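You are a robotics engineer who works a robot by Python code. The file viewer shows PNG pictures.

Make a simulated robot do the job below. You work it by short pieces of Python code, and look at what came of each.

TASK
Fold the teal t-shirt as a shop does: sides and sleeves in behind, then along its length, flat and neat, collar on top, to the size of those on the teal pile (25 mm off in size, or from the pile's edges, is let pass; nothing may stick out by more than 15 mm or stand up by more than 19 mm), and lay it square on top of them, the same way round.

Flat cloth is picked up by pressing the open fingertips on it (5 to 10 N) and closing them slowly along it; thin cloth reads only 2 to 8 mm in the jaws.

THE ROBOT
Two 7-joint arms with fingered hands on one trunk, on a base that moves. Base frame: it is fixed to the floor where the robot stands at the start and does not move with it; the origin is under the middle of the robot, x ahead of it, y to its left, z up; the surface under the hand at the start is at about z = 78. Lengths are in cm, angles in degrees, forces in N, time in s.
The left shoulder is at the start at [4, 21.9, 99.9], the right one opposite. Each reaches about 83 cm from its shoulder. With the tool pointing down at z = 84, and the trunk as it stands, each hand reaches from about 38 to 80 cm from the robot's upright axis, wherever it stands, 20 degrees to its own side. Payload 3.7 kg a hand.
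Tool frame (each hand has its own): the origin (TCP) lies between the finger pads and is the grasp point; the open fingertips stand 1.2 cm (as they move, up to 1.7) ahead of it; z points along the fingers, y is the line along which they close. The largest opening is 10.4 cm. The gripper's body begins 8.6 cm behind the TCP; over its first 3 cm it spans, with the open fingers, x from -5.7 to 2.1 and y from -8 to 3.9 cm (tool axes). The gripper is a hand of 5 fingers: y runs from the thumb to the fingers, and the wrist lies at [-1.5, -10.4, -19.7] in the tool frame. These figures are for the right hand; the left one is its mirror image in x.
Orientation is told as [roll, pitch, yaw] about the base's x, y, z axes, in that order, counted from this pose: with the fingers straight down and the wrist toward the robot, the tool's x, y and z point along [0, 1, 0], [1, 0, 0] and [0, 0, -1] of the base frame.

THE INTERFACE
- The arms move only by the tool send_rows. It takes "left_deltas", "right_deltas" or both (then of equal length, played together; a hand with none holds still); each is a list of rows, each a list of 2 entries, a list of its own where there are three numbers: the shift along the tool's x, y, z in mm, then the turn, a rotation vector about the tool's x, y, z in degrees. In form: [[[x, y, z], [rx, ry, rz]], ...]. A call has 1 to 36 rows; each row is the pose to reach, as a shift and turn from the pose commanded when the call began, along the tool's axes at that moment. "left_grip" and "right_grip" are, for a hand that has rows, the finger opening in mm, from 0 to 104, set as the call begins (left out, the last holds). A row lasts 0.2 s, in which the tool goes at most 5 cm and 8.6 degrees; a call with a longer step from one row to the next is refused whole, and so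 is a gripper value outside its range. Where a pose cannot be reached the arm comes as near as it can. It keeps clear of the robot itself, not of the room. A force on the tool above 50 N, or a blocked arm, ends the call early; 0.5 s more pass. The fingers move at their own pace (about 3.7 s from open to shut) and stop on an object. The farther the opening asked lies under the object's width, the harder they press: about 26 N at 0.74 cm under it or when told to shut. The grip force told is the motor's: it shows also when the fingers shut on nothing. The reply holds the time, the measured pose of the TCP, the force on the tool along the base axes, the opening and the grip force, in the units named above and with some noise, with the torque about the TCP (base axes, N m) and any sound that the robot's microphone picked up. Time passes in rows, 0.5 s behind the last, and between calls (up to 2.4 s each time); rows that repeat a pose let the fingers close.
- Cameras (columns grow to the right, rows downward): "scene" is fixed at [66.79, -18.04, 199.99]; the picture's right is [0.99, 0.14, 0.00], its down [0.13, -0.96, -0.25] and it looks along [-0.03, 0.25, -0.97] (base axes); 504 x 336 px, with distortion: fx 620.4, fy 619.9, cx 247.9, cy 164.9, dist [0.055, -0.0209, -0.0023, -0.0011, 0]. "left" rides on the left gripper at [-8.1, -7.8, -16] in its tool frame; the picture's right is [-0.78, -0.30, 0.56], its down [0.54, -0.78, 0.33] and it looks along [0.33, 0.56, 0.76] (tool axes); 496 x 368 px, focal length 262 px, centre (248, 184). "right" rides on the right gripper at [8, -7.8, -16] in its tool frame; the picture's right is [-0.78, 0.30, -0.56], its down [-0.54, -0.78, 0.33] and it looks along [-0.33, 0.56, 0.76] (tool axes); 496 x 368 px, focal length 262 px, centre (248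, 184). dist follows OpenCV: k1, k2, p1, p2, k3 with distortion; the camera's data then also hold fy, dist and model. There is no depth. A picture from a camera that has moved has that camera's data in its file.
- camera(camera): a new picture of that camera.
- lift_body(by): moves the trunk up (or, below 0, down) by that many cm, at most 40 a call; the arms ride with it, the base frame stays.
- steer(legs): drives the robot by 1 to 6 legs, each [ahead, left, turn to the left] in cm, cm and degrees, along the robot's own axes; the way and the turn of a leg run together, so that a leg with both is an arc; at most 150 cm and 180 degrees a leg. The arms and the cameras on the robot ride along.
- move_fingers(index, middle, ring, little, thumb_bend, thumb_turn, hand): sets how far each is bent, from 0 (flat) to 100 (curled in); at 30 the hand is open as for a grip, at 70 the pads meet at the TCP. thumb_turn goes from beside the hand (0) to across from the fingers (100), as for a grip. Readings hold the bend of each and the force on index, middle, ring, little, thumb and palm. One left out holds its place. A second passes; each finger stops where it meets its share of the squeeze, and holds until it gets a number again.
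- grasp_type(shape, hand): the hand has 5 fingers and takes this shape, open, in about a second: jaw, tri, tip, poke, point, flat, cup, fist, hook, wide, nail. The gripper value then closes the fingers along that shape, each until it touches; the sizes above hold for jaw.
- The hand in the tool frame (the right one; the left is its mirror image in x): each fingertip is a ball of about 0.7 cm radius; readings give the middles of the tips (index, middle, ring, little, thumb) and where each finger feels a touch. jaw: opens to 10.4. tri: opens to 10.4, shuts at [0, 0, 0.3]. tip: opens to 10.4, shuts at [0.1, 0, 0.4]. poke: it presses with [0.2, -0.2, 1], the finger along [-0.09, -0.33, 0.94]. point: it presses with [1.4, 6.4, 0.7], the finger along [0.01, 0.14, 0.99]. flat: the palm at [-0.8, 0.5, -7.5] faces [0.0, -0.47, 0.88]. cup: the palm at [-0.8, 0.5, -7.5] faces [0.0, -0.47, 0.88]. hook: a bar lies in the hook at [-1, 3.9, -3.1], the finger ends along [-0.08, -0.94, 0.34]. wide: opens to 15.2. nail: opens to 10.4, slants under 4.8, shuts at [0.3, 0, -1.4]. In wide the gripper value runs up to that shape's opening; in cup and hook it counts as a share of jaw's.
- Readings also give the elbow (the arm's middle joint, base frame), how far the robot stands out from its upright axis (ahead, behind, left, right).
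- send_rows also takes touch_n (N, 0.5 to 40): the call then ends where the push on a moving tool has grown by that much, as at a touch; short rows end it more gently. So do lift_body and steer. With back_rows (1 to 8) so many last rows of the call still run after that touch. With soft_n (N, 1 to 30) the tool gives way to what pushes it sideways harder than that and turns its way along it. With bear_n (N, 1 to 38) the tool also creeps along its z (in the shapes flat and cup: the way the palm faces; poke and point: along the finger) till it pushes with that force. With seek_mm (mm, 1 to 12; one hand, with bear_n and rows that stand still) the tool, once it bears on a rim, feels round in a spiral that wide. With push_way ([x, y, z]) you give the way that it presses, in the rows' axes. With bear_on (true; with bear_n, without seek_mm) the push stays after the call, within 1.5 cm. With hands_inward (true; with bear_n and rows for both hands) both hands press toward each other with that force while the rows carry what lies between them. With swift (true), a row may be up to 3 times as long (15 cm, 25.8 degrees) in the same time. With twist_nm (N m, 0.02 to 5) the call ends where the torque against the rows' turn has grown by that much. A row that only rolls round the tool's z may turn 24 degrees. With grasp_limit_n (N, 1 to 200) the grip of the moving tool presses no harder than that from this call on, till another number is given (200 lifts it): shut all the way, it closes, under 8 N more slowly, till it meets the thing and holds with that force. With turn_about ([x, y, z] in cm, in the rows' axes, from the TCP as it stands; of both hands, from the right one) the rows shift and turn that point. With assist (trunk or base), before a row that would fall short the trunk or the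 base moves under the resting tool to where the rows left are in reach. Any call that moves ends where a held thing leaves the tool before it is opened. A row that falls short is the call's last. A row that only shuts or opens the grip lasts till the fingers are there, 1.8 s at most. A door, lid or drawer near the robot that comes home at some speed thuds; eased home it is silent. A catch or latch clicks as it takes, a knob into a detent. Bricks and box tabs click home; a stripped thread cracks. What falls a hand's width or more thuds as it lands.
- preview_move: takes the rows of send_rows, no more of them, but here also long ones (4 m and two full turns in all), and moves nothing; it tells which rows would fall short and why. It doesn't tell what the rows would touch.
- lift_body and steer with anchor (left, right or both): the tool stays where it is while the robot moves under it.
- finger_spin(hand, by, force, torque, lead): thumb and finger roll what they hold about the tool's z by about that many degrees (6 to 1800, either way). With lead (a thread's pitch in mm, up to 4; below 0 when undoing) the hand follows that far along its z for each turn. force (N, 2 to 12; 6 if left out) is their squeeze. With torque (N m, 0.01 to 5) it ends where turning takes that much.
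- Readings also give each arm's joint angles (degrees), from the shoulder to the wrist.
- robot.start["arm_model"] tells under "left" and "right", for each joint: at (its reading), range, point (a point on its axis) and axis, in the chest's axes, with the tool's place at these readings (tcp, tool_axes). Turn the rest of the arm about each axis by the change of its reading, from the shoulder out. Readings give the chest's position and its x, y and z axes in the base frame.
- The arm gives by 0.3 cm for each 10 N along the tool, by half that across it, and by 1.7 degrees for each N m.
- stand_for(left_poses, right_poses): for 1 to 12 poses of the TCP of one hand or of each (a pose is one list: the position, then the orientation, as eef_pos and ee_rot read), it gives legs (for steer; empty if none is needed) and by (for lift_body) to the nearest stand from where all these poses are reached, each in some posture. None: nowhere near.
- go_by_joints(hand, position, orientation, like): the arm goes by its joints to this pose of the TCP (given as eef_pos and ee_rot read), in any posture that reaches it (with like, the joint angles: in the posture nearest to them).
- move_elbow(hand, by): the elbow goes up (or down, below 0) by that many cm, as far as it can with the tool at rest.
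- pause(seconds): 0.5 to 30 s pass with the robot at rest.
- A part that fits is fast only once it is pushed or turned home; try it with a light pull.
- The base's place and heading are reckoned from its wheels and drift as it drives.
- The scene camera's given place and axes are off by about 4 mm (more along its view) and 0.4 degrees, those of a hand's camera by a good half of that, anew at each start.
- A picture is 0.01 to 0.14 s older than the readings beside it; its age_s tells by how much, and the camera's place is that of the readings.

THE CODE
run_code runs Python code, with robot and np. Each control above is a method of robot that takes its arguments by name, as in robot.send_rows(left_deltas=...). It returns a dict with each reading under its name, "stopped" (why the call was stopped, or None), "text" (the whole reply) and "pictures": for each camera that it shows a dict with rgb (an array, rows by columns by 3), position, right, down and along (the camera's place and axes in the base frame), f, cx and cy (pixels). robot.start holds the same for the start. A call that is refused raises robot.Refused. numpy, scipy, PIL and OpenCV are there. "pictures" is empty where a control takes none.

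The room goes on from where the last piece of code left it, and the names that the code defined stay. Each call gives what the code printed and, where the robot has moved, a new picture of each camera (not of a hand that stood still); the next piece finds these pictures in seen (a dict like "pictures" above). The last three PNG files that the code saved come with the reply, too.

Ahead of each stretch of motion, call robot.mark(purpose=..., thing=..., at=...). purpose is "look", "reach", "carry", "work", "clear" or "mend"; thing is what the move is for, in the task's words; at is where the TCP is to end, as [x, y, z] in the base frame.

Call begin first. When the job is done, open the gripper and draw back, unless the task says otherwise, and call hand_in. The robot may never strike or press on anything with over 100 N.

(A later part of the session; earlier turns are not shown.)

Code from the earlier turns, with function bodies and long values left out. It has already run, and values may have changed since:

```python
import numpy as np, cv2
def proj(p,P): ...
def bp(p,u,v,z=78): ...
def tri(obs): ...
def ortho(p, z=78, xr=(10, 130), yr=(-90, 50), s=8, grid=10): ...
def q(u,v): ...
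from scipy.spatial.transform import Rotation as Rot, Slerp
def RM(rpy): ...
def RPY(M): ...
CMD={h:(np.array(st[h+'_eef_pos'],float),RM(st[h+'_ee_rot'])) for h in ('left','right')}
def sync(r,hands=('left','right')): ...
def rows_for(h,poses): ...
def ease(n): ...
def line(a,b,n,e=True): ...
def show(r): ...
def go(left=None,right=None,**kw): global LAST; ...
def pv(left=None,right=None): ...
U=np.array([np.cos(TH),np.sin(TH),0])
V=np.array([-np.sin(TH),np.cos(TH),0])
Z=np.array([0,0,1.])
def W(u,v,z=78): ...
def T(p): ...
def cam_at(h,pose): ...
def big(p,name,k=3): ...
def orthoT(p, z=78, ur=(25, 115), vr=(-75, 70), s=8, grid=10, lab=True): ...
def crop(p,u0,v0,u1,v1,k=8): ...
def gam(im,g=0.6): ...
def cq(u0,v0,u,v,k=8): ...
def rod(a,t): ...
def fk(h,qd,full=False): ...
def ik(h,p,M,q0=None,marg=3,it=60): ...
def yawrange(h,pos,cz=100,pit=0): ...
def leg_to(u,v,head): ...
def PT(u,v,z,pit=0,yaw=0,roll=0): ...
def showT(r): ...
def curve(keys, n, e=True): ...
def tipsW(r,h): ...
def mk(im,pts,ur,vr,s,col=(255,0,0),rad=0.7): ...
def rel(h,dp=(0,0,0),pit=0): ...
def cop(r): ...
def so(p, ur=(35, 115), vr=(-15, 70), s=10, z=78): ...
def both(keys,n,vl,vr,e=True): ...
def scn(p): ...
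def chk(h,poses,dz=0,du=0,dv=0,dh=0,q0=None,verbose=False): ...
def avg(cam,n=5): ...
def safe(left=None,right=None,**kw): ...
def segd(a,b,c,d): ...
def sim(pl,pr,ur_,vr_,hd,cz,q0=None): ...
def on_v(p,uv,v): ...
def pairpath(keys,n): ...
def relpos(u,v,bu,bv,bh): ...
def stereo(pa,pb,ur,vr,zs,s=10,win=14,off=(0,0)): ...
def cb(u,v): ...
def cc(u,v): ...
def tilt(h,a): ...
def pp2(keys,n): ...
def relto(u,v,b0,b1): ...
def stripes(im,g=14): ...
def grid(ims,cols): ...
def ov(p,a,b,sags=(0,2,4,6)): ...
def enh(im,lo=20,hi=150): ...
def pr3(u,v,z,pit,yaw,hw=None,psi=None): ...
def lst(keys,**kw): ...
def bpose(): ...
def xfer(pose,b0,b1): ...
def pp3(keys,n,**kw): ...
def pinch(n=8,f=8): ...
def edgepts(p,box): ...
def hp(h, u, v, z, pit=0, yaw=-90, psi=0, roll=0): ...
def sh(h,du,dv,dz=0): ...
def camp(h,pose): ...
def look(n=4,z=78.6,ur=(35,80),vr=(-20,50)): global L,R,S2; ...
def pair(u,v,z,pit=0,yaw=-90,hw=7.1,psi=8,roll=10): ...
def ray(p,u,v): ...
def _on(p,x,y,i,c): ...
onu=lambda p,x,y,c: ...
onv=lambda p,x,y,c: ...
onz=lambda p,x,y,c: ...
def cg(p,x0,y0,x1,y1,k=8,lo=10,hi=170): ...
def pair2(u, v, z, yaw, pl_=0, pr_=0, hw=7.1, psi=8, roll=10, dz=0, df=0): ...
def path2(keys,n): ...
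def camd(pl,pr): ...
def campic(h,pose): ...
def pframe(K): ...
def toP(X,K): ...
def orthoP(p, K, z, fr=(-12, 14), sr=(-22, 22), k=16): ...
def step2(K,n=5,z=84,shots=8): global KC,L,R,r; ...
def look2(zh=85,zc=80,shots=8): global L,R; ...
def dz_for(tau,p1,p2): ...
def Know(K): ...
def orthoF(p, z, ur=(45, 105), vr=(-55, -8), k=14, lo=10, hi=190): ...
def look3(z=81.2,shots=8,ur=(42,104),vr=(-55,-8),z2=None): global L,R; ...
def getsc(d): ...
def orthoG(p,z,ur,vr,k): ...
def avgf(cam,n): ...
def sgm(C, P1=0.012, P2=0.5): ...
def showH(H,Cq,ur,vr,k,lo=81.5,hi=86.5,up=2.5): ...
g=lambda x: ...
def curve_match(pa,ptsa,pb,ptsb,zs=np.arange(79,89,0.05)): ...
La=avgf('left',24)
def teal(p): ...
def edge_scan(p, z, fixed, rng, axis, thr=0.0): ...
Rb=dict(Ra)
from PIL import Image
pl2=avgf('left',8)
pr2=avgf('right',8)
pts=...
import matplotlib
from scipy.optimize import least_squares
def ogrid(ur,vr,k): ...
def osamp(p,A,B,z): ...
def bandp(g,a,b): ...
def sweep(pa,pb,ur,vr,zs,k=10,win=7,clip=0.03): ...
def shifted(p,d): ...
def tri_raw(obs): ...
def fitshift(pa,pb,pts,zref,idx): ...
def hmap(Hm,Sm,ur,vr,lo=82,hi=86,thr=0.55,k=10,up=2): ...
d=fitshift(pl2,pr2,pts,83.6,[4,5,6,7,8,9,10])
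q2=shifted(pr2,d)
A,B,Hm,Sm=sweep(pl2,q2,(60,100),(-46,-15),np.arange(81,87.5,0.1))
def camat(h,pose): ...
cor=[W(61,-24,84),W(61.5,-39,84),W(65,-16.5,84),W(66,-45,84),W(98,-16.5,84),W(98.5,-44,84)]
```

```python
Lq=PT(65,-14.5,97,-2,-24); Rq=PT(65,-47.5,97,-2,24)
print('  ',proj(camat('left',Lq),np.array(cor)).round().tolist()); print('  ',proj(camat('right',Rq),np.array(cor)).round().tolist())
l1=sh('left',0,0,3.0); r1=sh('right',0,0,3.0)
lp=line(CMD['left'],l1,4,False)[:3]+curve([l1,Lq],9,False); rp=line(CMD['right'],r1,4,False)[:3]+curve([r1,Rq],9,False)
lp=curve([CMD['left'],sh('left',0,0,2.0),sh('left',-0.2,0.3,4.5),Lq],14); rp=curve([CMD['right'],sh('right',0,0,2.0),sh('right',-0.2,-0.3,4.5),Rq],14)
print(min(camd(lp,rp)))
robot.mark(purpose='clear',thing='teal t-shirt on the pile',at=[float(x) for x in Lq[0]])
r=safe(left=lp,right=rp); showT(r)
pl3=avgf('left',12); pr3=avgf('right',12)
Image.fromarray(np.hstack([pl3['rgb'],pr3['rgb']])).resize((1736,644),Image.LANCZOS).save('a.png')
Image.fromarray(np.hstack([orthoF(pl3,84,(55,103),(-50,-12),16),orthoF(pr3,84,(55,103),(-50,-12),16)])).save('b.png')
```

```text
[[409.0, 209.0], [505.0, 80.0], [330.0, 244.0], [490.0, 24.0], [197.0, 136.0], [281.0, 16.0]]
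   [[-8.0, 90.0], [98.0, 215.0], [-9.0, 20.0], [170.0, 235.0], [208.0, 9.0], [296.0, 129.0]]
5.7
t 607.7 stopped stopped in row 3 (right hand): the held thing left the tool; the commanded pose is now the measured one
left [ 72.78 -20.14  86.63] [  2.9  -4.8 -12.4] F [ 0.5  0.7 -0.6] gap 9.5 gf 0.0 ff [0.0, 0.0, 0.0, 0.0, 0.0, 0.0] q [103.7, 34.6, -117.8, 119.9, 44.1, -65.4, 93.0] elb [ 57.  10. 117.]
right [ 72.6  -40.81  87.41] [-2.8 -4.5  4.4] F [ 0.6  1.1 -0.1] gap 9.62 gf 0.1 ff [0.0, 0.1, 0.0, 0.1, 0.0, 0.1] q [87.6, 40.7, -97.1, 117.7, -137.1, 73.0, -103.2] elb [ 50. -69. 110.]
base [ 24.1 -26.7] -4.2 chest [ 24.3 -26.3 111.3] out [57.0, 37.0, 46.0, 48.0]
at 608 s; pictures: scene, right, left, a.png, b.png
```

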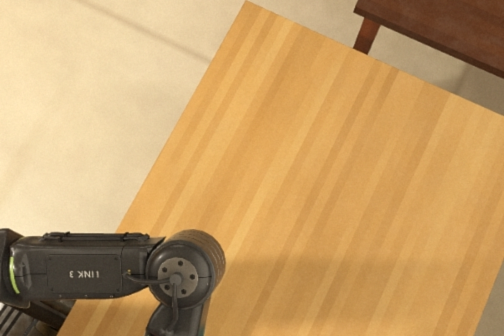

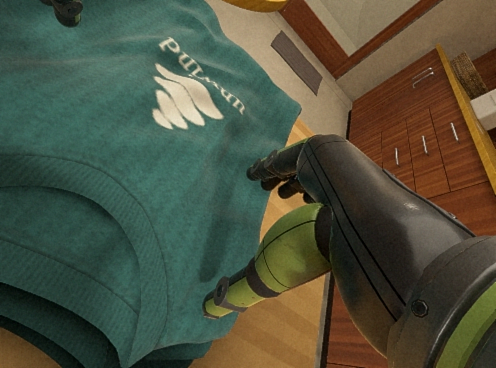

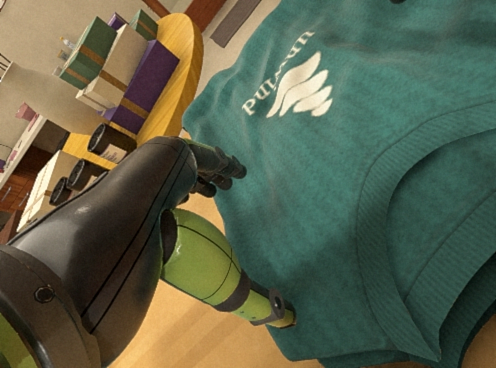

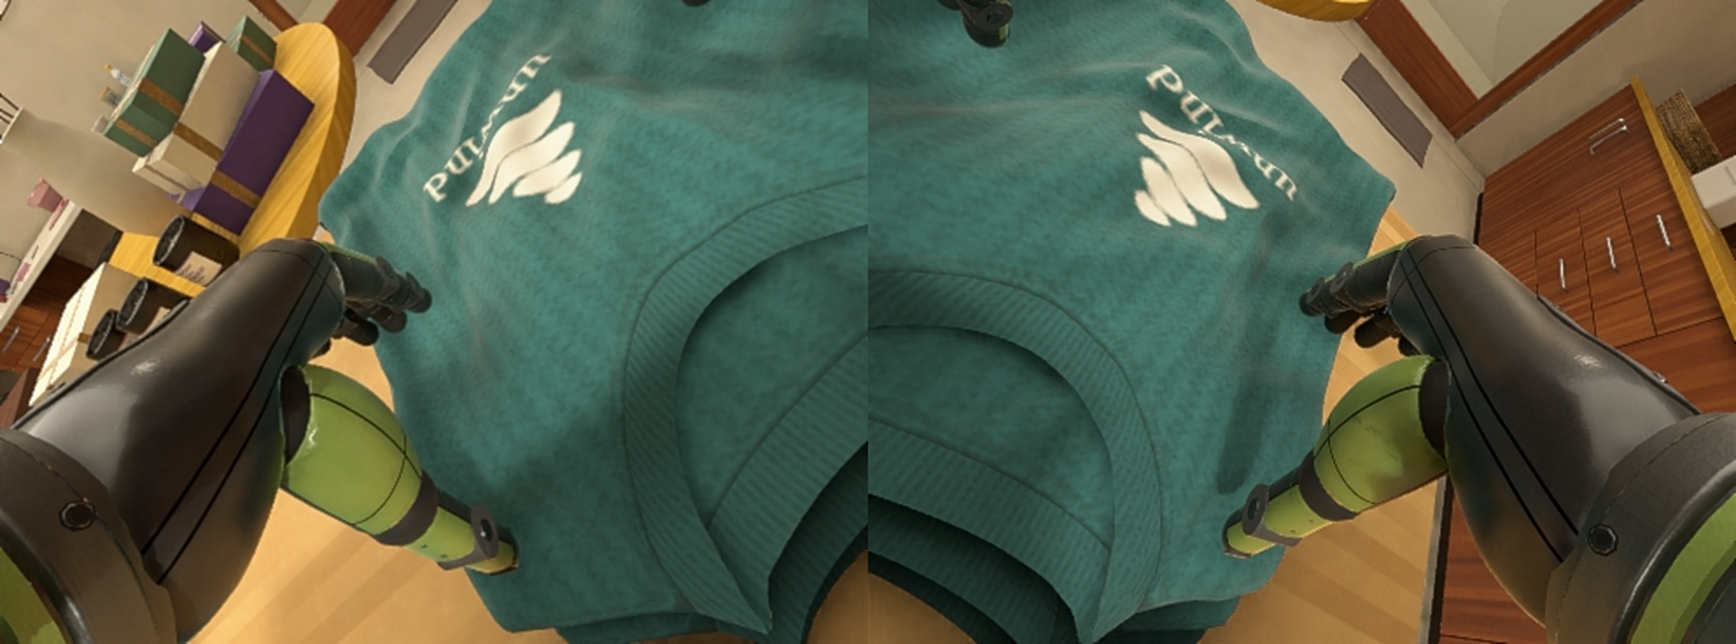

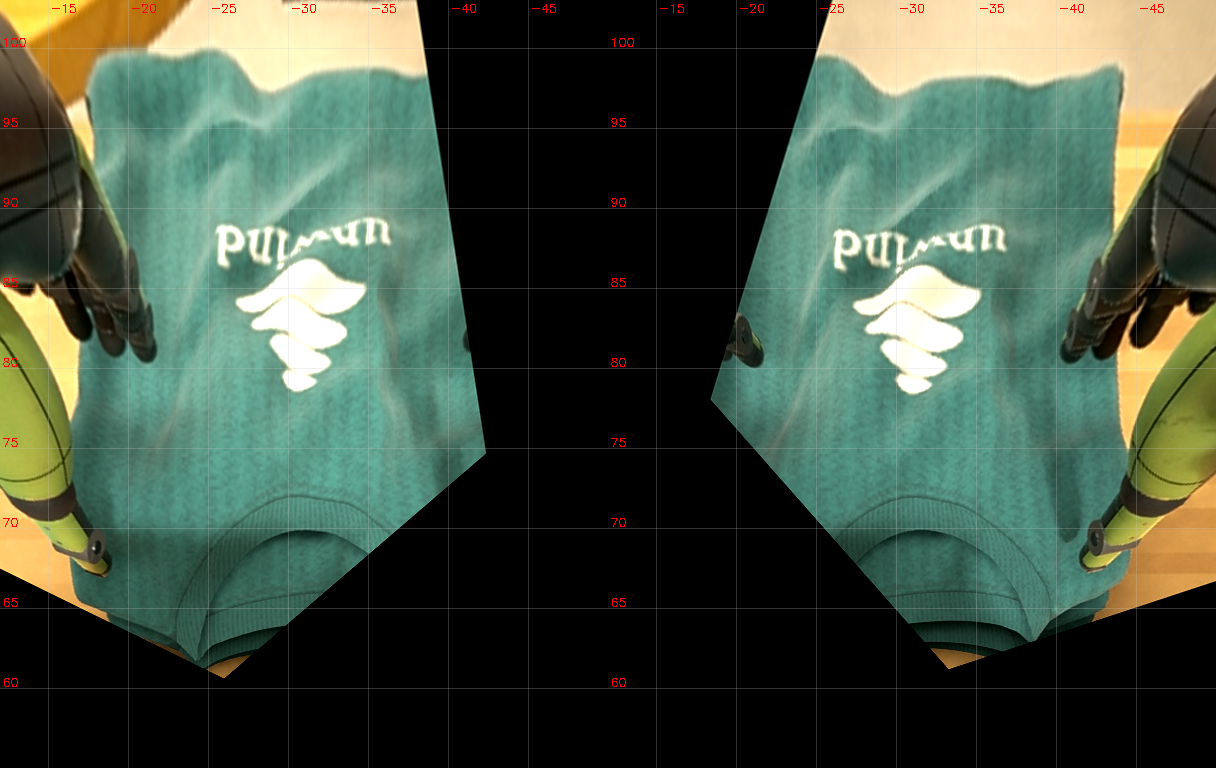

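```python
pl3a,pr3a=pl3,pr3
lp=curve([CMD['left'],sh('left',-0.3,0.4,1.8),Lq],11); rp=curve([CMD['right'],sh('right',-0.3,-0.4,1.6),Rq],11)
print(min(camd(lp,rp)))
r=safe(left=lp,right=rp); showT(r)
pl3=avgf('left',12); pr3=avgf('right',12)
Image.fromarray(np.hstack([pl3['rgb'],pr3['rgb']])).resize((1736,644),Image.LANCZOS).save('a.png')
Image.fromarray(np.hstack([orthoF(pl3,84,(55,103),(-50,-12),16),orthoF(pr3,84,(55,103),(-50,-12),16)])).save('b.png')
```

```text
6.6
t 610.4 stopped None
left [ 65.04 -14.56  96.96] [  0.   -2.1 -24. ] F [ 0.5  0.5 -0.5] gap 9.5 gf 0.0 ff [0.0, 0.0, 0.0, 0.1, 0.1, 0.0] q [121.4, 56.9, -113.0, 136.6, 68.1, -61.4, 67.6] elb [ 48.  19. 121.]
right [ 65.06 -47.5   97.03] [ 0.1 -2.  24. ] F [0.7 1.  0.2] gap 9.6 gf 0.1 ff [0.1, 0.1, 0.0, 0.0, 0.0, 0.1] q [98.5, 65.7, -88.6, 129.2, -105.5, 63.6, -139.6] elb [ 39. -78. 114.]
base [ 24.1 -26.7] -4.2 chest [ 24.2 -26.3 111.3] out [50.0, 37.0, 54.0, 56.0]
at 610 s; pictures: scene, right, left, a.png, b.png
```

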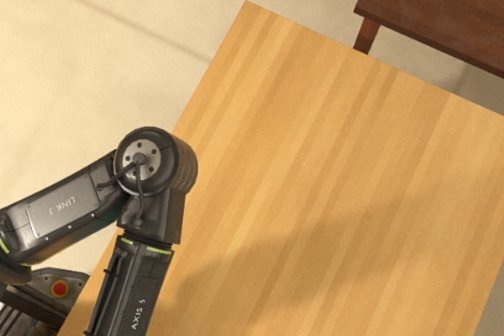

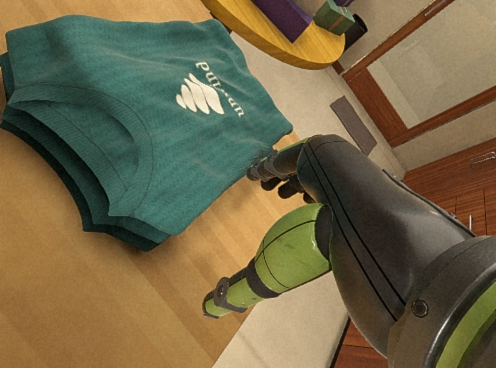

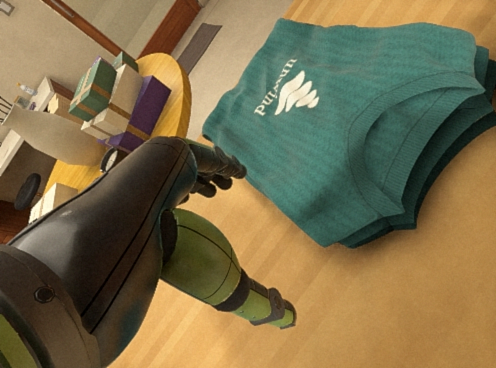

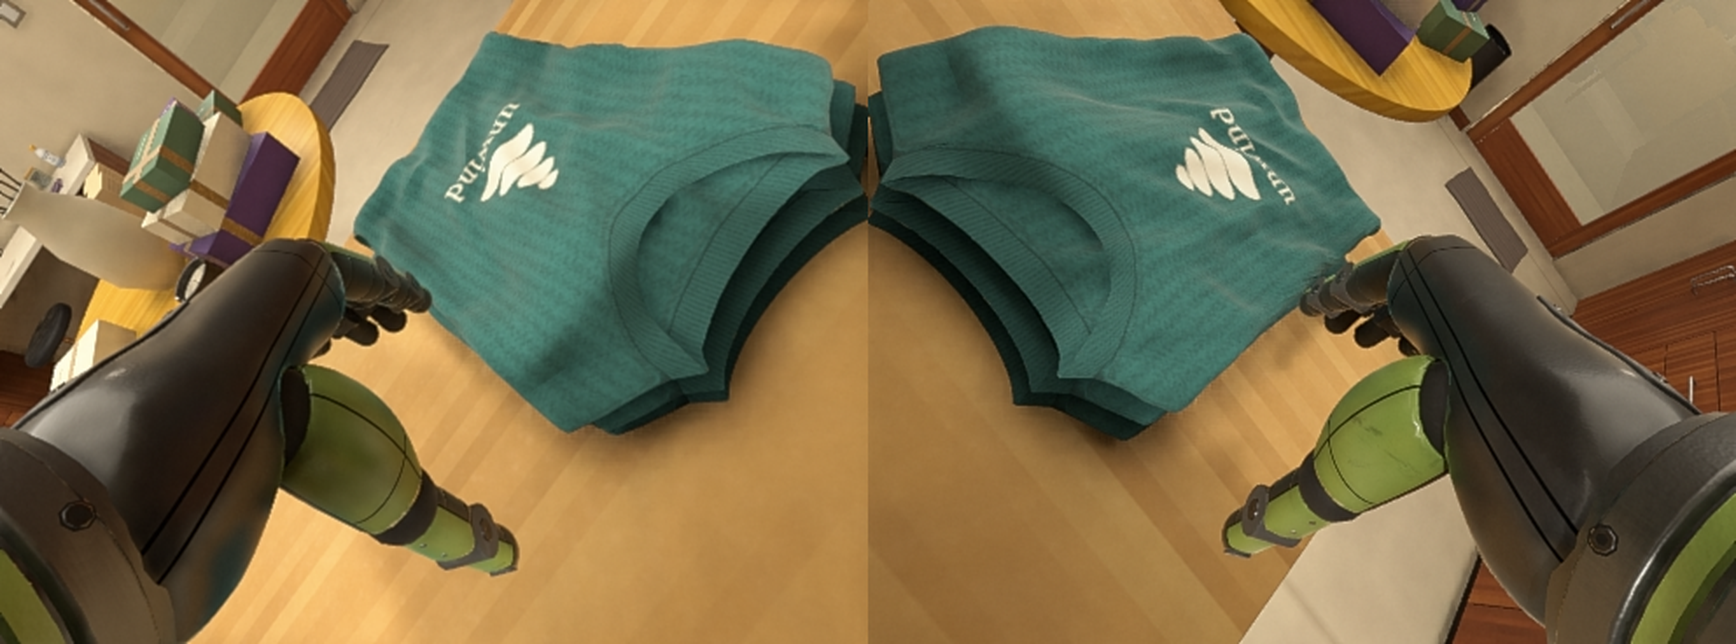

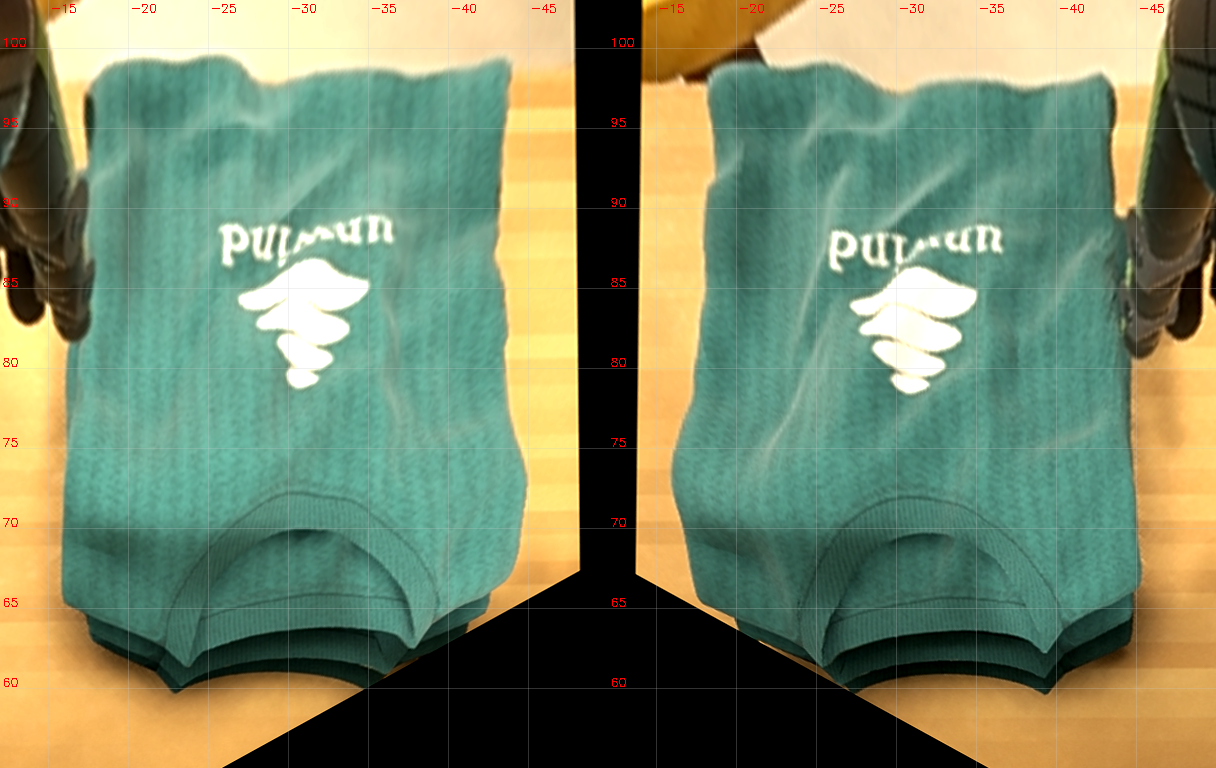

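```python
Image.fromarray(cg(pl3,190,5,496,260,4,5,200)).save('a.png')
Image.fromarray(cg(pr3,0,5,306,260,4,5,200)).save('b.png')
# epipolar calibration by the print
def bestshift(pa,pb,ur,vr,zs):
    best=[]
    for du in np.arange(-0.8,0.81,0.1):
        A,B,Hm,Sm=sweep(pa,shifted(pb,(du,0,0)),ur,vr,zs,k=8,win=6)
        best.append((round(du,1),round(float(Sm.mean()),3)))
    return best
print(bestshift(pl3,pr3,(66,92),(-40,-22),np.arange(82,86.1,0.2)))
```

```text
[(np.float64(-0.8), 0.404), (np.float64(-0.7), 0.416), (np.float64(-0.6), 0.43), (np.float64(-0.5), 0.446), (np.float64(-0.4), 0.462), (np.float64(-0.3), 0.475), (np.float64(-0.2), 0.489), (np.float64(-0.1), 0.51), (np.float64(-0.0), 0.544), (np.float64(0.1), 0.591), (np.float64(0.2), 0.639), (np.float64(0.3), 0.67), (np.float64(0.4), 0.675), (np.float64(0.5), 0.657), (np.float64(0.6), 0.623), (np.float64(0.7), 0.585), (np.float64(0.8), 0.551)]
at 610 s; pictures: a.png, b.png
```

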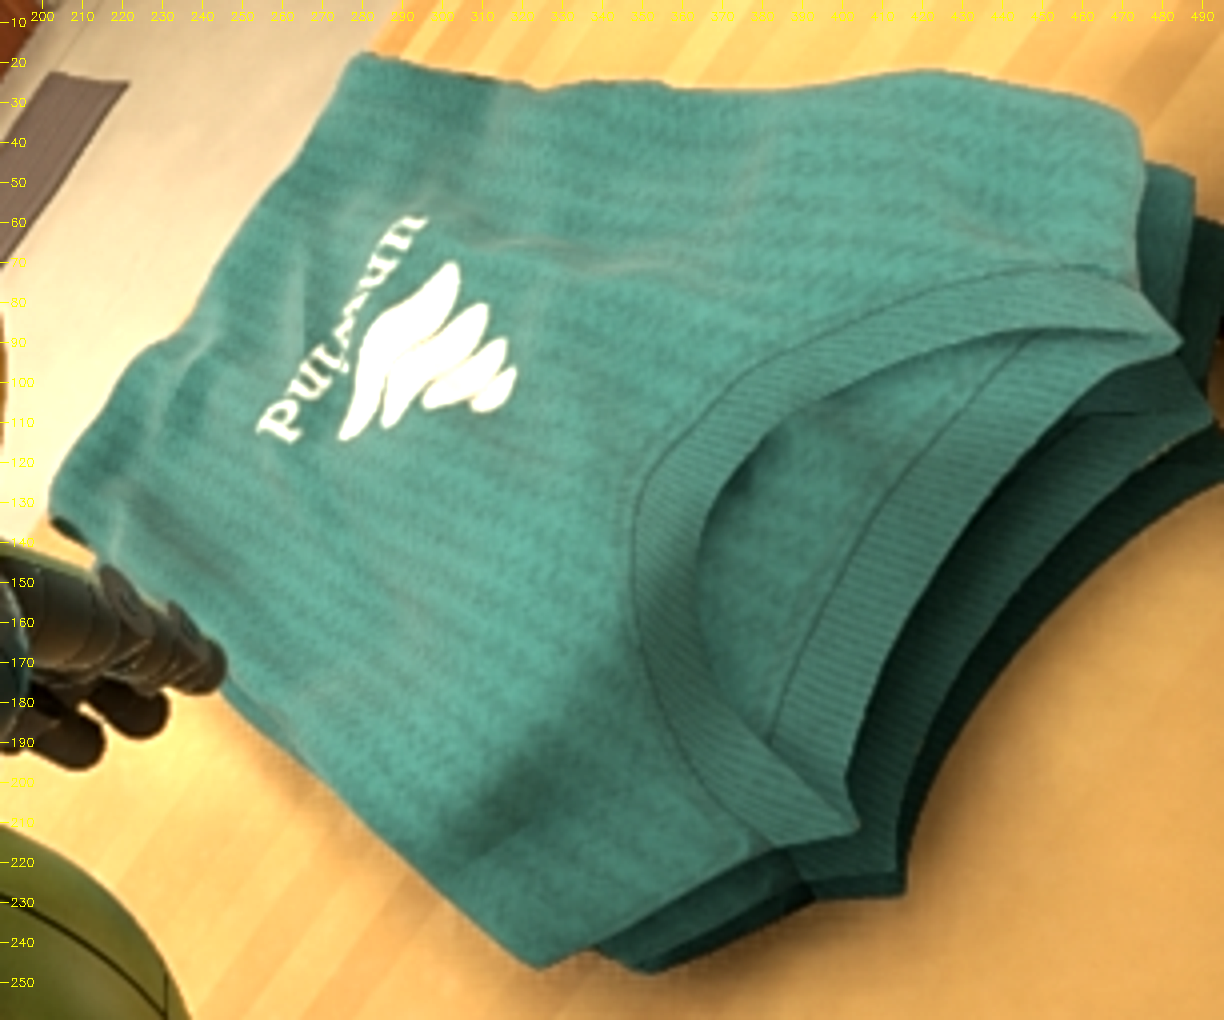

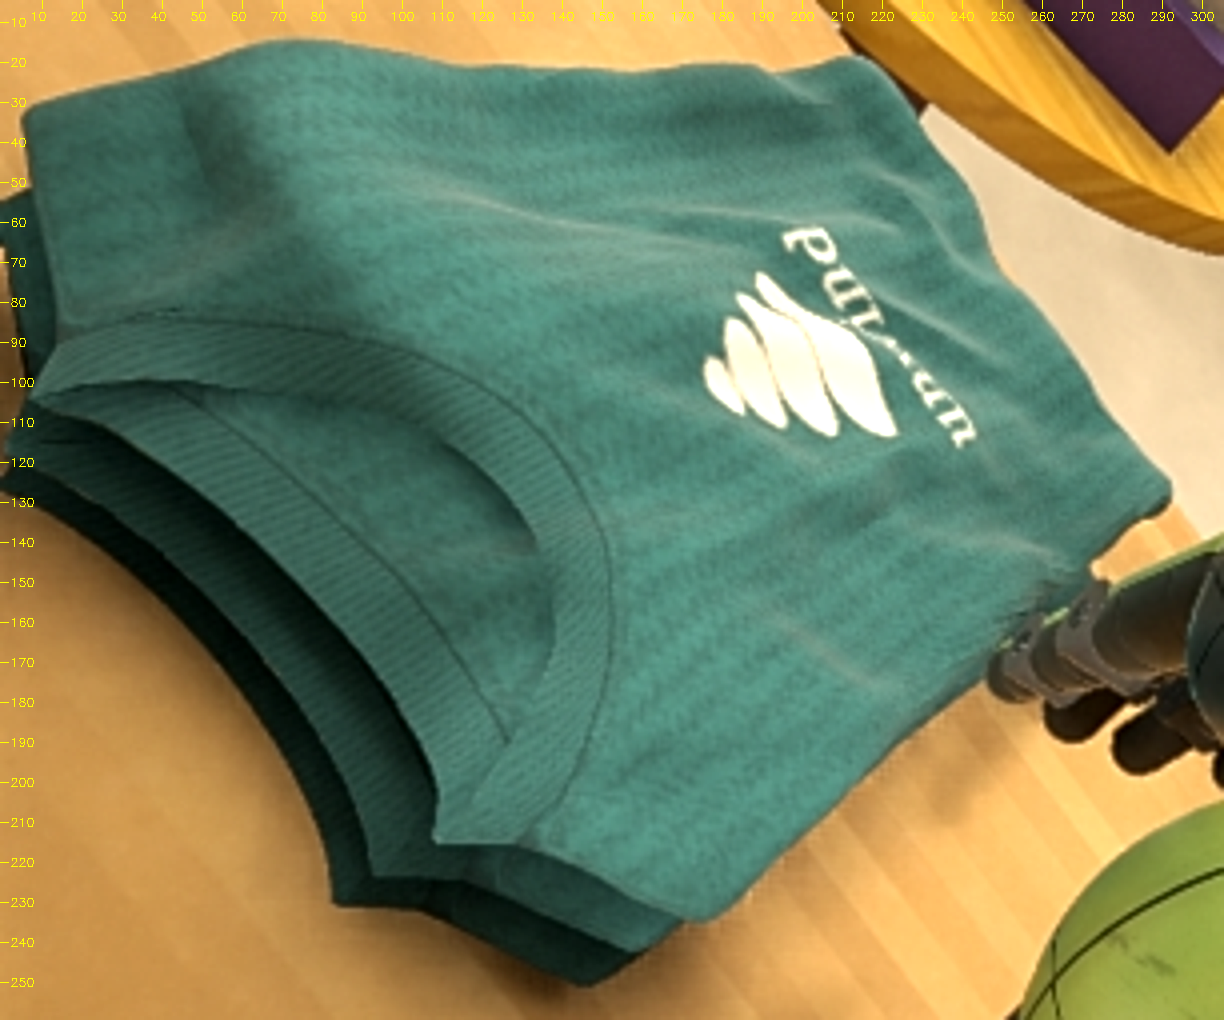

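```python
q3=shifted(pr3,(0.37,0,0))
P3={'tipL':((404,211.5),(6.5,104.5)),'tipR':((485,90),(108.5,214.5)),'pileTipR':((493.5,110),(93,223)),'shL':((324,246.5),(5,33)),'pileShR':((488,48.5),(159,242)),'farR':((279.5,17.5),(292,126)),
'lg1':((274.5,114),(189,72.5)),'lg2':((303.5,70),(223.5,113)),'lg3':((310.5,80.5),(208,113.5)),'lg4':((315.5,89),(196,111.5)),'lg5':((285.5,111),(184,77.5)),'seamR':((448,89),(127,190)),'seamL':((382.5,189.5),(43,101.5))}
for k,(a,b) in P3.items():
    X,e=tri([(pl3,*a),(q3,*b)]); print(k,T(X).round(1),e)
A,B,Hm,Sm=sweep(pl3,q3,(60,100),(-47,-15),np.arange(81,87.5,0.1),k=10,win=9,clip=0.025)
Image.fromarray(hmap(Hm,Sm,(60,100),(-47,-15),82,86,0.35)).save('a.png')
```

```text
tipL [ 62.  -24.1  81.9] [array([-1.3, -0.8]), array([-1.6,  0.6])]
tipR [ 63.1 -39.   82.3] [array([-0.5, -0.2]), array([-0.4,  0.3])]
pileTipR [ 61.9 -38.6  79.9] [array([-1. , -0.3]), array([-0.8,  0.5])]
shL [ 66.5 -15.8  81.8] [array([-1.1, -0.9]), array([-1.5,  0.5])]
pileShR [ 65.9 -44.7  81.1] [array([-0.3, -0.1]), array([-0.3,  0.2])]
farR [ 97.4 -43.   84.9] [array([0.6, 0.6]), array([ 0.6, -0.5])]
lg1 [ 84.5 -27.   83.8] [array([0.2, 0.2]), array([ 0.2, -0.2])]
lg2 [ 85.  -35.   84.1] [array([-0.1, -0.1]), array([-0.1,  0.1])]
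lg3 [ 82.7 -33.9  83.7] [array([0.2, 0.2]), array([ 0.2, -0.2])]
lg4 [ 80.9 -32.9  83.7] [array([-0.,  0.]), array([-0., -0.])]
lg5 [ 82.3 -27.9  84.5] [array([0.1, 0.1]), array([ 0.1, -0.1])]
seamR [ 65.9 -37.9  82.9] [array([-0.9, -0.4]), array([-0.8,  0.5])]
seamL [ 65.  -25.   82.3] [array([-0.7, -0.4]), array([-0.8,  0.3])]
at 610 s; pictures: a.png
```

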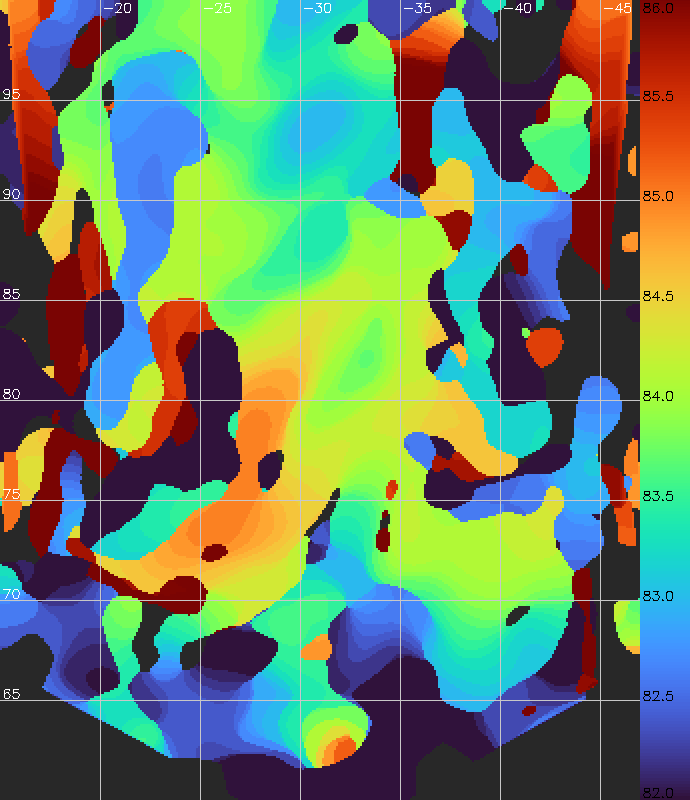

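```python
def adj(p,x):
    q=dict(p); R=Rot.from_rotvec(np.radians(W(*x[3:6]))).as_matrix()
    q['position']=p['position']+W(*x[:3])
    for k in ('right','down','along'): q[k]=R@p[k]
    return q
Image.fromarray(np.hstack([orthoF(pl3,78,(45,110),(-62,0),10,60,230),orthoF(q3,78,(45,110),(-62,0),10,60,230)])).save('a.png')
print(W(1,0,0),W(0,1,0))
```

```text
[ 0.94551858 -0.32556815  0.        ] [0.32556815 0.94551858 0.        ]
at 610 s; pictures: a.png
```

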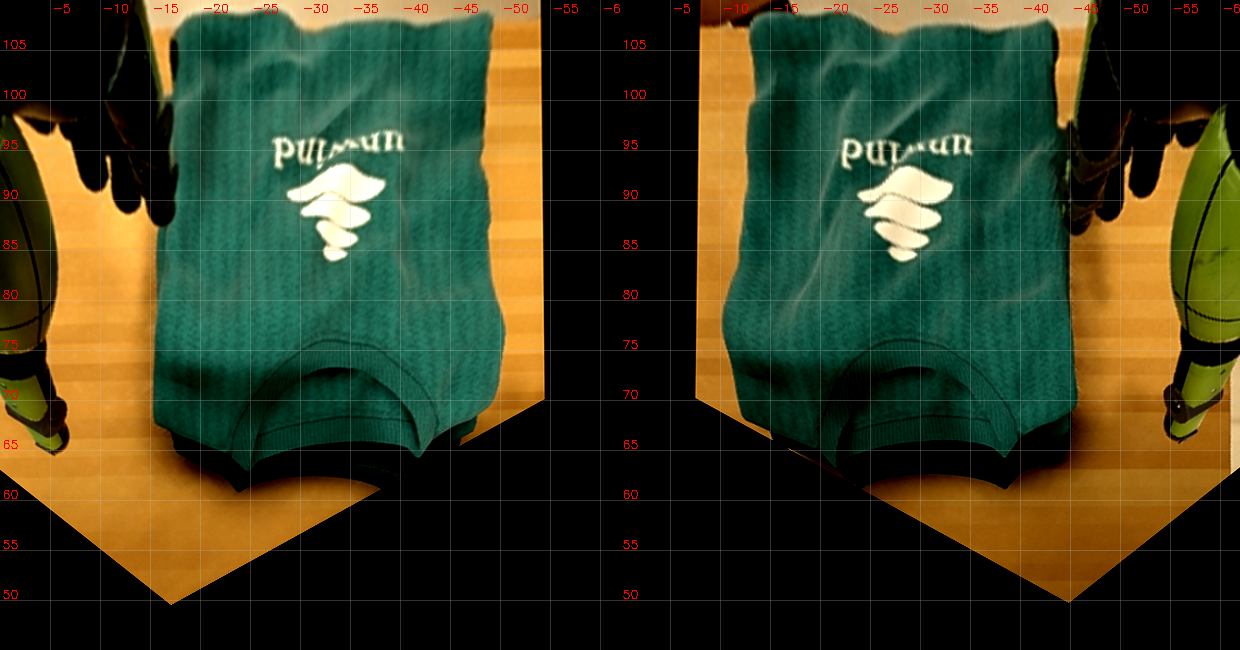

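```python
allp=[v for k,v in P3.items() if k not in ('farR',)]
def fcal(x,prs):
    qa=adj(pl3,-x/2); qb=adj(pr3,x/2); res=[]
    for a,b in prs:
        X,e=tri_raw([(qa,*a),(qb,*b)]); res+=list(e/0.3)
    return np.r_[res,x[:3]/0.4,x[3:]/0.5]
x=least_squares(fcal,np.full(6,0.01),args=(allp,)).x; print(x.round(2))
qa=adj(pl3,-x/2); qb=adj(pr3,x/2)
for k,(a,b) in P3.items():
    X,e=tri([(qa,*a),(qb,*b)]); print(k,T(X).round(1),e)
def costvol(pa,pb,ur,vr,zs,k=10,win=5,clip=0.02,b0=1.0,b1=4):
    A,B=ogrid(ur,vr,k); S=[]
    for z in zs:
        a,oa=osamp(pa,A,B,z); b,ob=osamp(pb,A,B,z)
        a=np.clip(bandp(a,b0,b1),-clip,clip); b=np.clip(bandp(b,b0,b1),-clip,clip)
        G=lambda x:cv2.GaussianBlur(x,(0,0),win)
        s=G(a*b)/np.sqrt(G(a*a)*G(b*b)+1e-12); s[~(oa&ob)]=0; S.append(s[::4,::4])
    return np.array(S).transpose(1,2,0)
def sgm(S,lam=0.03,cap=1.5):
    C=1-S; n=C.shape[2]; Dm=np.abs(np.arange(n)[:,None]-np.arange(n)[None]); Pn=np.minimum(lam*Dm**1.5,cap).astype(np.float32)
    tot=np.zeros_like(C)
    def run(C,sk):
        Lr=np.zeros_like(C); Lr[0]=C[0]
        for i in range(1,C.shape[0]):
            pv_=np.roll(Lr[i-1],sk,0)
            m=(pv_[:,None,:]+Pn[None]).min(2); Lr[i]=C[i]+m-m.min(1,keepdims=True)
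        return Lr
    for sk in (0,1,-1):
        tot+=run(C,sk); tot+=run(C[::-1],sk)[::-1]
    Ct=C.transpose(1,0,2); tot+=run(Ct,0).transpose(1,0,2); tot+=run(Ct[::-1],0)[::-1].transpose(1,0,2)
    return tot.argmin(2)
zs=np.arange(80.5,87,0.1); ur=(61,99); vr=(-45,-16)
S3=costvol(qa,qb,ur,vr,zs); I=sgm(S3); H3=zs[I]; C3=np.take_along_axis(S3,I[...,None],2)[...,0]
up=lambda m:cv2.resize(m.astype(np.float32),None,fx=4,fy=4,interpolation=cv2.INTER_LINEAR)
Image.fromarray(np.hstack([hmap(up(H3),up(C3),ur,vr,82,86,-1),hmap(up(H3),up(C3),ur,vr,82,86,0.3)])).save('a.png')
print(np.percentile(H3[C3>0.4],[5,25,50,75,95,99]))
```

```text
[-0.01  0.    0.26  0.16 -0.16  0.49]
tipL [ 61.7 -24.1  82.2] [array([-0.1, -0. ]), array([-0.1, -0. ])]
tipR [ 62.8 -38.9  82.4] [array([0.3, 0.1]), array([ 0.2, -0.2])]
pileTipR [ 61.6 -38.5  80. ] [array([-0.1, -0. ]), array([-0.1,  0.1])]
shL [ 66.  -16.   82.3] [array([-0.2, -0.1]), array([-0.2,  0. ])]
pileShR [ 65.6 -44.6  81.2] [array([0.1, 0. ]), array([ 0., -0.])]
farR [ 96.5 -42.8  85.3] [array([0.2, 0.3]), array([ 0.2, -0.2])]
lg1 [ 83.8 -27.   84.3] [array([0.1, 0.2]), array([ 0.1, -0.1])]
lg2 [ 84.4 -34.9  84.5] [array([-0.3, -0.2]), array([-0.3,  0.2])]
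lg3 [ 82.1 -33.8  84. ] [array([0.1, 0.2]), array([ 0.1, -0.1])]
lg4 [ 80.4 -32.9  84. ] [array([-0.1, -0. ]), array([-0.1,  0. ])]
lg5 [ 81.7 -27.9  84.9] [array([0.1, 0.1]), array([ 0.1, -0.1])]
seamR [ 65.6 -37.8  83.1] [array([-0.3, -0.1]), array([-0.3,  0.2])]
seamL [ 64.6 -25.   82.7] [array([0.2, 0.2]), array([ 0.3, -0.1])]
[81.8 83.  83.9 84.4 85.2 85.8]
at 610 s; pictures: a.png
```

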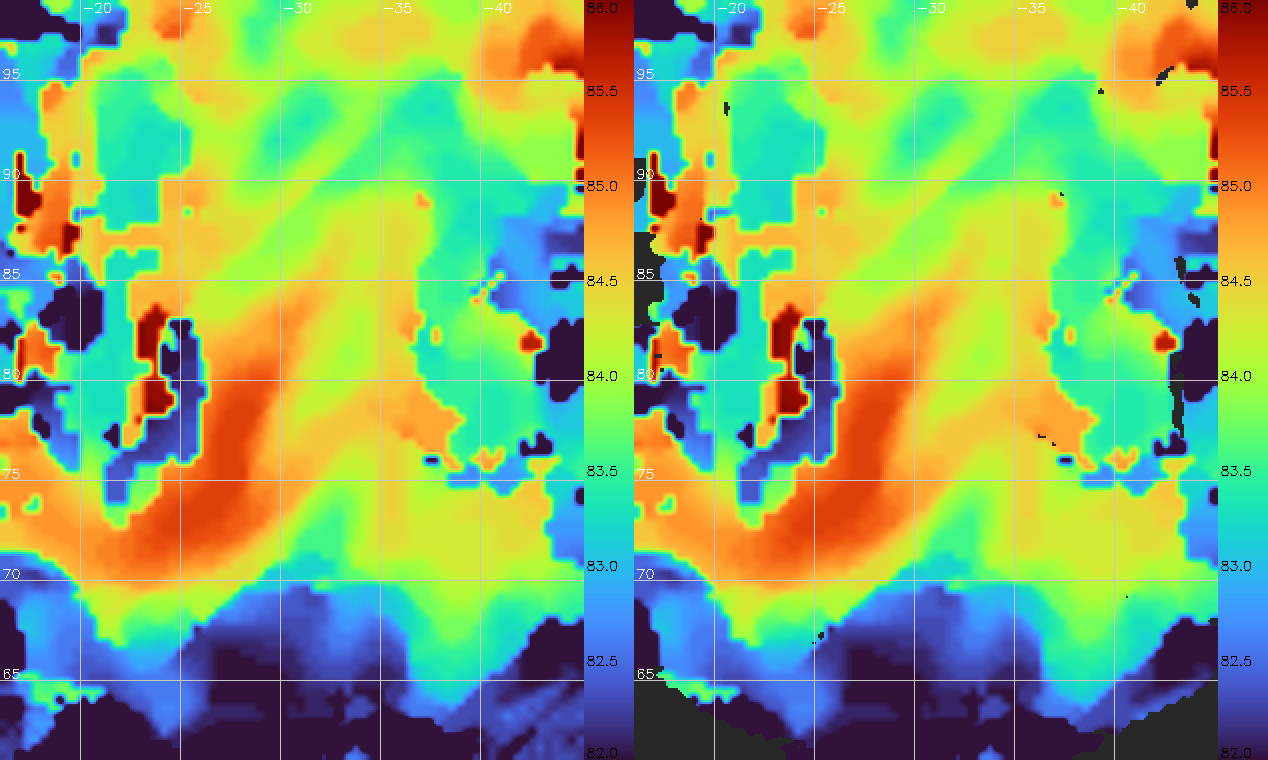

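```python
for k,v in list(globals().items()):
    if isinstance(v,dict) and 'rgb' in v and 'position' in v:
        t=T(v['position'])
        if -62<t[1]<0 and t[0]>40 and t[2]<150: print(k,t.round(1),'g' in v)
```

```text
p [ 45.2 -29.1 131.7] False
L [ 62.3 -29.  101. ] True
R [ 63.  -34.4 101. ] True
P1 [ 51.5 -15.1 125.1] False
pl [ 62.3 -29.  101. ] True
pr [ 63.  -34.4 101. ] True
q2 [ 63.3 -32.1  98.7] True
L20 [ 52.1  -6.6 118.9] False
R20 [ 51.2 -48.6 121.1] False
A_ [ 74.9 -30.3  99.6] False
q3 [ 54.5 -43.5 112.7] True
pr3 [ 54.1 -43.5 112.7] True
L34 [ 57.3  -9.4 131.7] False
R34 [ 53.3 -14.1 130.9] False
L35 [ 53.9 -12.7 130.2] False
R35 [ 49.9  -6.  130.8] False
L36 [ 54.  -12.6 129.4] False
R36 [ 49.9  -6.  131.5] False
L37 [ 54.9 -12.8 130.5] False
L38 [ 61.  -30.9 132.6] False
R38 [ 45.2 -29.1 131.7] False
L39 [ 71.6 -32.4 127.8] False
R39 [ 55.8 -30.6 128.2] False
L40 [ 78.4 -31.8 121.7] False
R40 [ 64.2 -29.9 122.2] False
L41 [ 83.3 -31.7 121.1] False
R41 [ 75.7 -29.7 121. ] False
L42 [ 87.8 -31.5 119.3] False
R42 [ 80.  -29.6 118.2] False
L43 [ 87.3 -31.4 120.3] False
R43 [ 80.  -29.6 118.6] False
L44 [ 89.9 -27.9 103.7] False
R44 [ 86.  -33.1 102. ] False
L45 [ 52.   -6.4 118.8] False
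R45 [ 51.  -48.3 120.9] False
La [ 52.   -6.4 118.8] True
Ra [ 51.9 -48.2 122. ] True
Rb [ 52.1 -48.2 122. ] True
Lc [ 92.8 -26.6 108.9] True
L46 [ 62.3 -29.  101. ] True
R46 [ 63.  -34.4 101. ] True
pl2 [ 62.2 -27.1  98.3] True
pr2 [ 63.1 -32.5  98.6] True
pl3 [ 54.1 -18.5 112.7] True
pl3a [ 62.  -26.9 101.5] True
pr3a [ 62.9 -32.6 102.3] True
qa [ 54.1 -18.5 112.5] True
qb [ 54.1 -43.5 112.8] True
at 610 s; pictures: none, as the robot has not moved
```

```python
Image.fromarray(np.hstack([orthoF(La,84,(55,103),(-50,-12),16),orthoF(Rb,84,(55,103),(-50,-12),16)])).save('b.png')
def autocal(pa,pb,zs,centres,win=12):
    prs=[]
    for (u,v) in centres:
        best=(-1,)
        ur_=(u-3,u+3); vr_=(v-3,v+3)
        for du in np.arange(-1.0,1.01,0.1):
            A,B=ogrid(ur_,vr_,8)
            for z in zs:
                a,oa=osamp(pa,A,B,z); b,ob=osamp(pb,A+du,B,z)
                if not(oa.all() and ob.all()): continue
                a=np.clip(bandp(a,0.8,4),-.03,.03)[8:-8,8:-8]; b=np.clip(bandp(b,0.8,4),-.03,.03)[8:-8,8:-8]
                s=(a*b).sum()/np.sqrt((a*a).sum()*(b*b).sum())
                if s>best[0]: best=(s,du,z)
        if best[0]>0.45:
            s,du,z=best; prs.append((tuple(proj(pa,W(u,v,z))),tuple(proj(pb,W(u+du,v,z))))); print((u,v),np.round(best,2))
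    return prs
def calib(pa,pb,prs):
    def f(x):
        qa=adj(pa,-x/2); qb=adj(pb,x/2); res=[]
        for a,b in prs:
            X,e=tri_raw([(qa,*a),(qb,*b)]); res+=list(e/0.3)
        return np.r_[res,x[:3]/0.4,x[3:]/0.5]
    x=least_squares(f,np.full(6,0.01),loss='soft_l1').x; print(x.round(2)); return adj(pa,-x/2),adj(pb,x/2)
cs=[(u,v) for u in (66,70,74,80,84,88,93) for v in (-25,-29,-33,-37)]
prs=autocal(La,Rb,np.arange(82,86,0.15),cs)
a0,b0=calib(La,Rb,prs)
S0=costvol(a0,b0,ur,vr,zs,win=6,b0=1.2,b1=5); I0=sgm(S0); H0=zs[I0]; C0=np.take_along_axis(S0,I0[...,None],2)[...,0]
Image.fromarray(np.hstack([hmap(up(H0),up(C0),ur,vr,82,86,0.3),hmap(up(H3),up(C3),ur,vr,82,86,0.3)])).save('a.png')
```

```text
(66, -29) [ 0.83  0.1  82.15]
(66, -33) [ 0.72  0.1  82.15]
(66, -37) [ 0.58 -0.1  82.  ]
(70, -29) [ 0.6   0.2  82.45]
(70, -33) [ 0.7  -0.   83.65]
(74, -25) [ 0.76  0.1  85.3 ]
(80, -25) [ 0.46 -0.3  83.95]
(80, -29) [ 0.53 -0.   84.85]
(80, -33) [ 0.71 -0.1  83.95]
(84, -29) [ 0.79 -0.1  84.25]
(84, -33) [ 0.9 -0.2 84.1]
(84, -37) [ 0.45 -0.8  84.7 ]
(88, -25) [ 0.5  -0.1  84.25]
(88, -29) [ 0.45 -0.1  83.8 ]
(88, -33) [ 0.78 -0.2  83.8 ]
(88, -37) [ 0.57 -0.3  84.4 ]
(93, -25) [ 0.5  -0.2  84.25]
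(93, -29) [ 0.48 -0.1  84.25]
(93, -33) [ 0.65 -0.   83.35]
(93, -37) [ 0.6 -1.  84.4]
[-0.29  0.02  0.4  -0.38  0.02  1.02]
at 610 s; pictures: b.png, a.png
```

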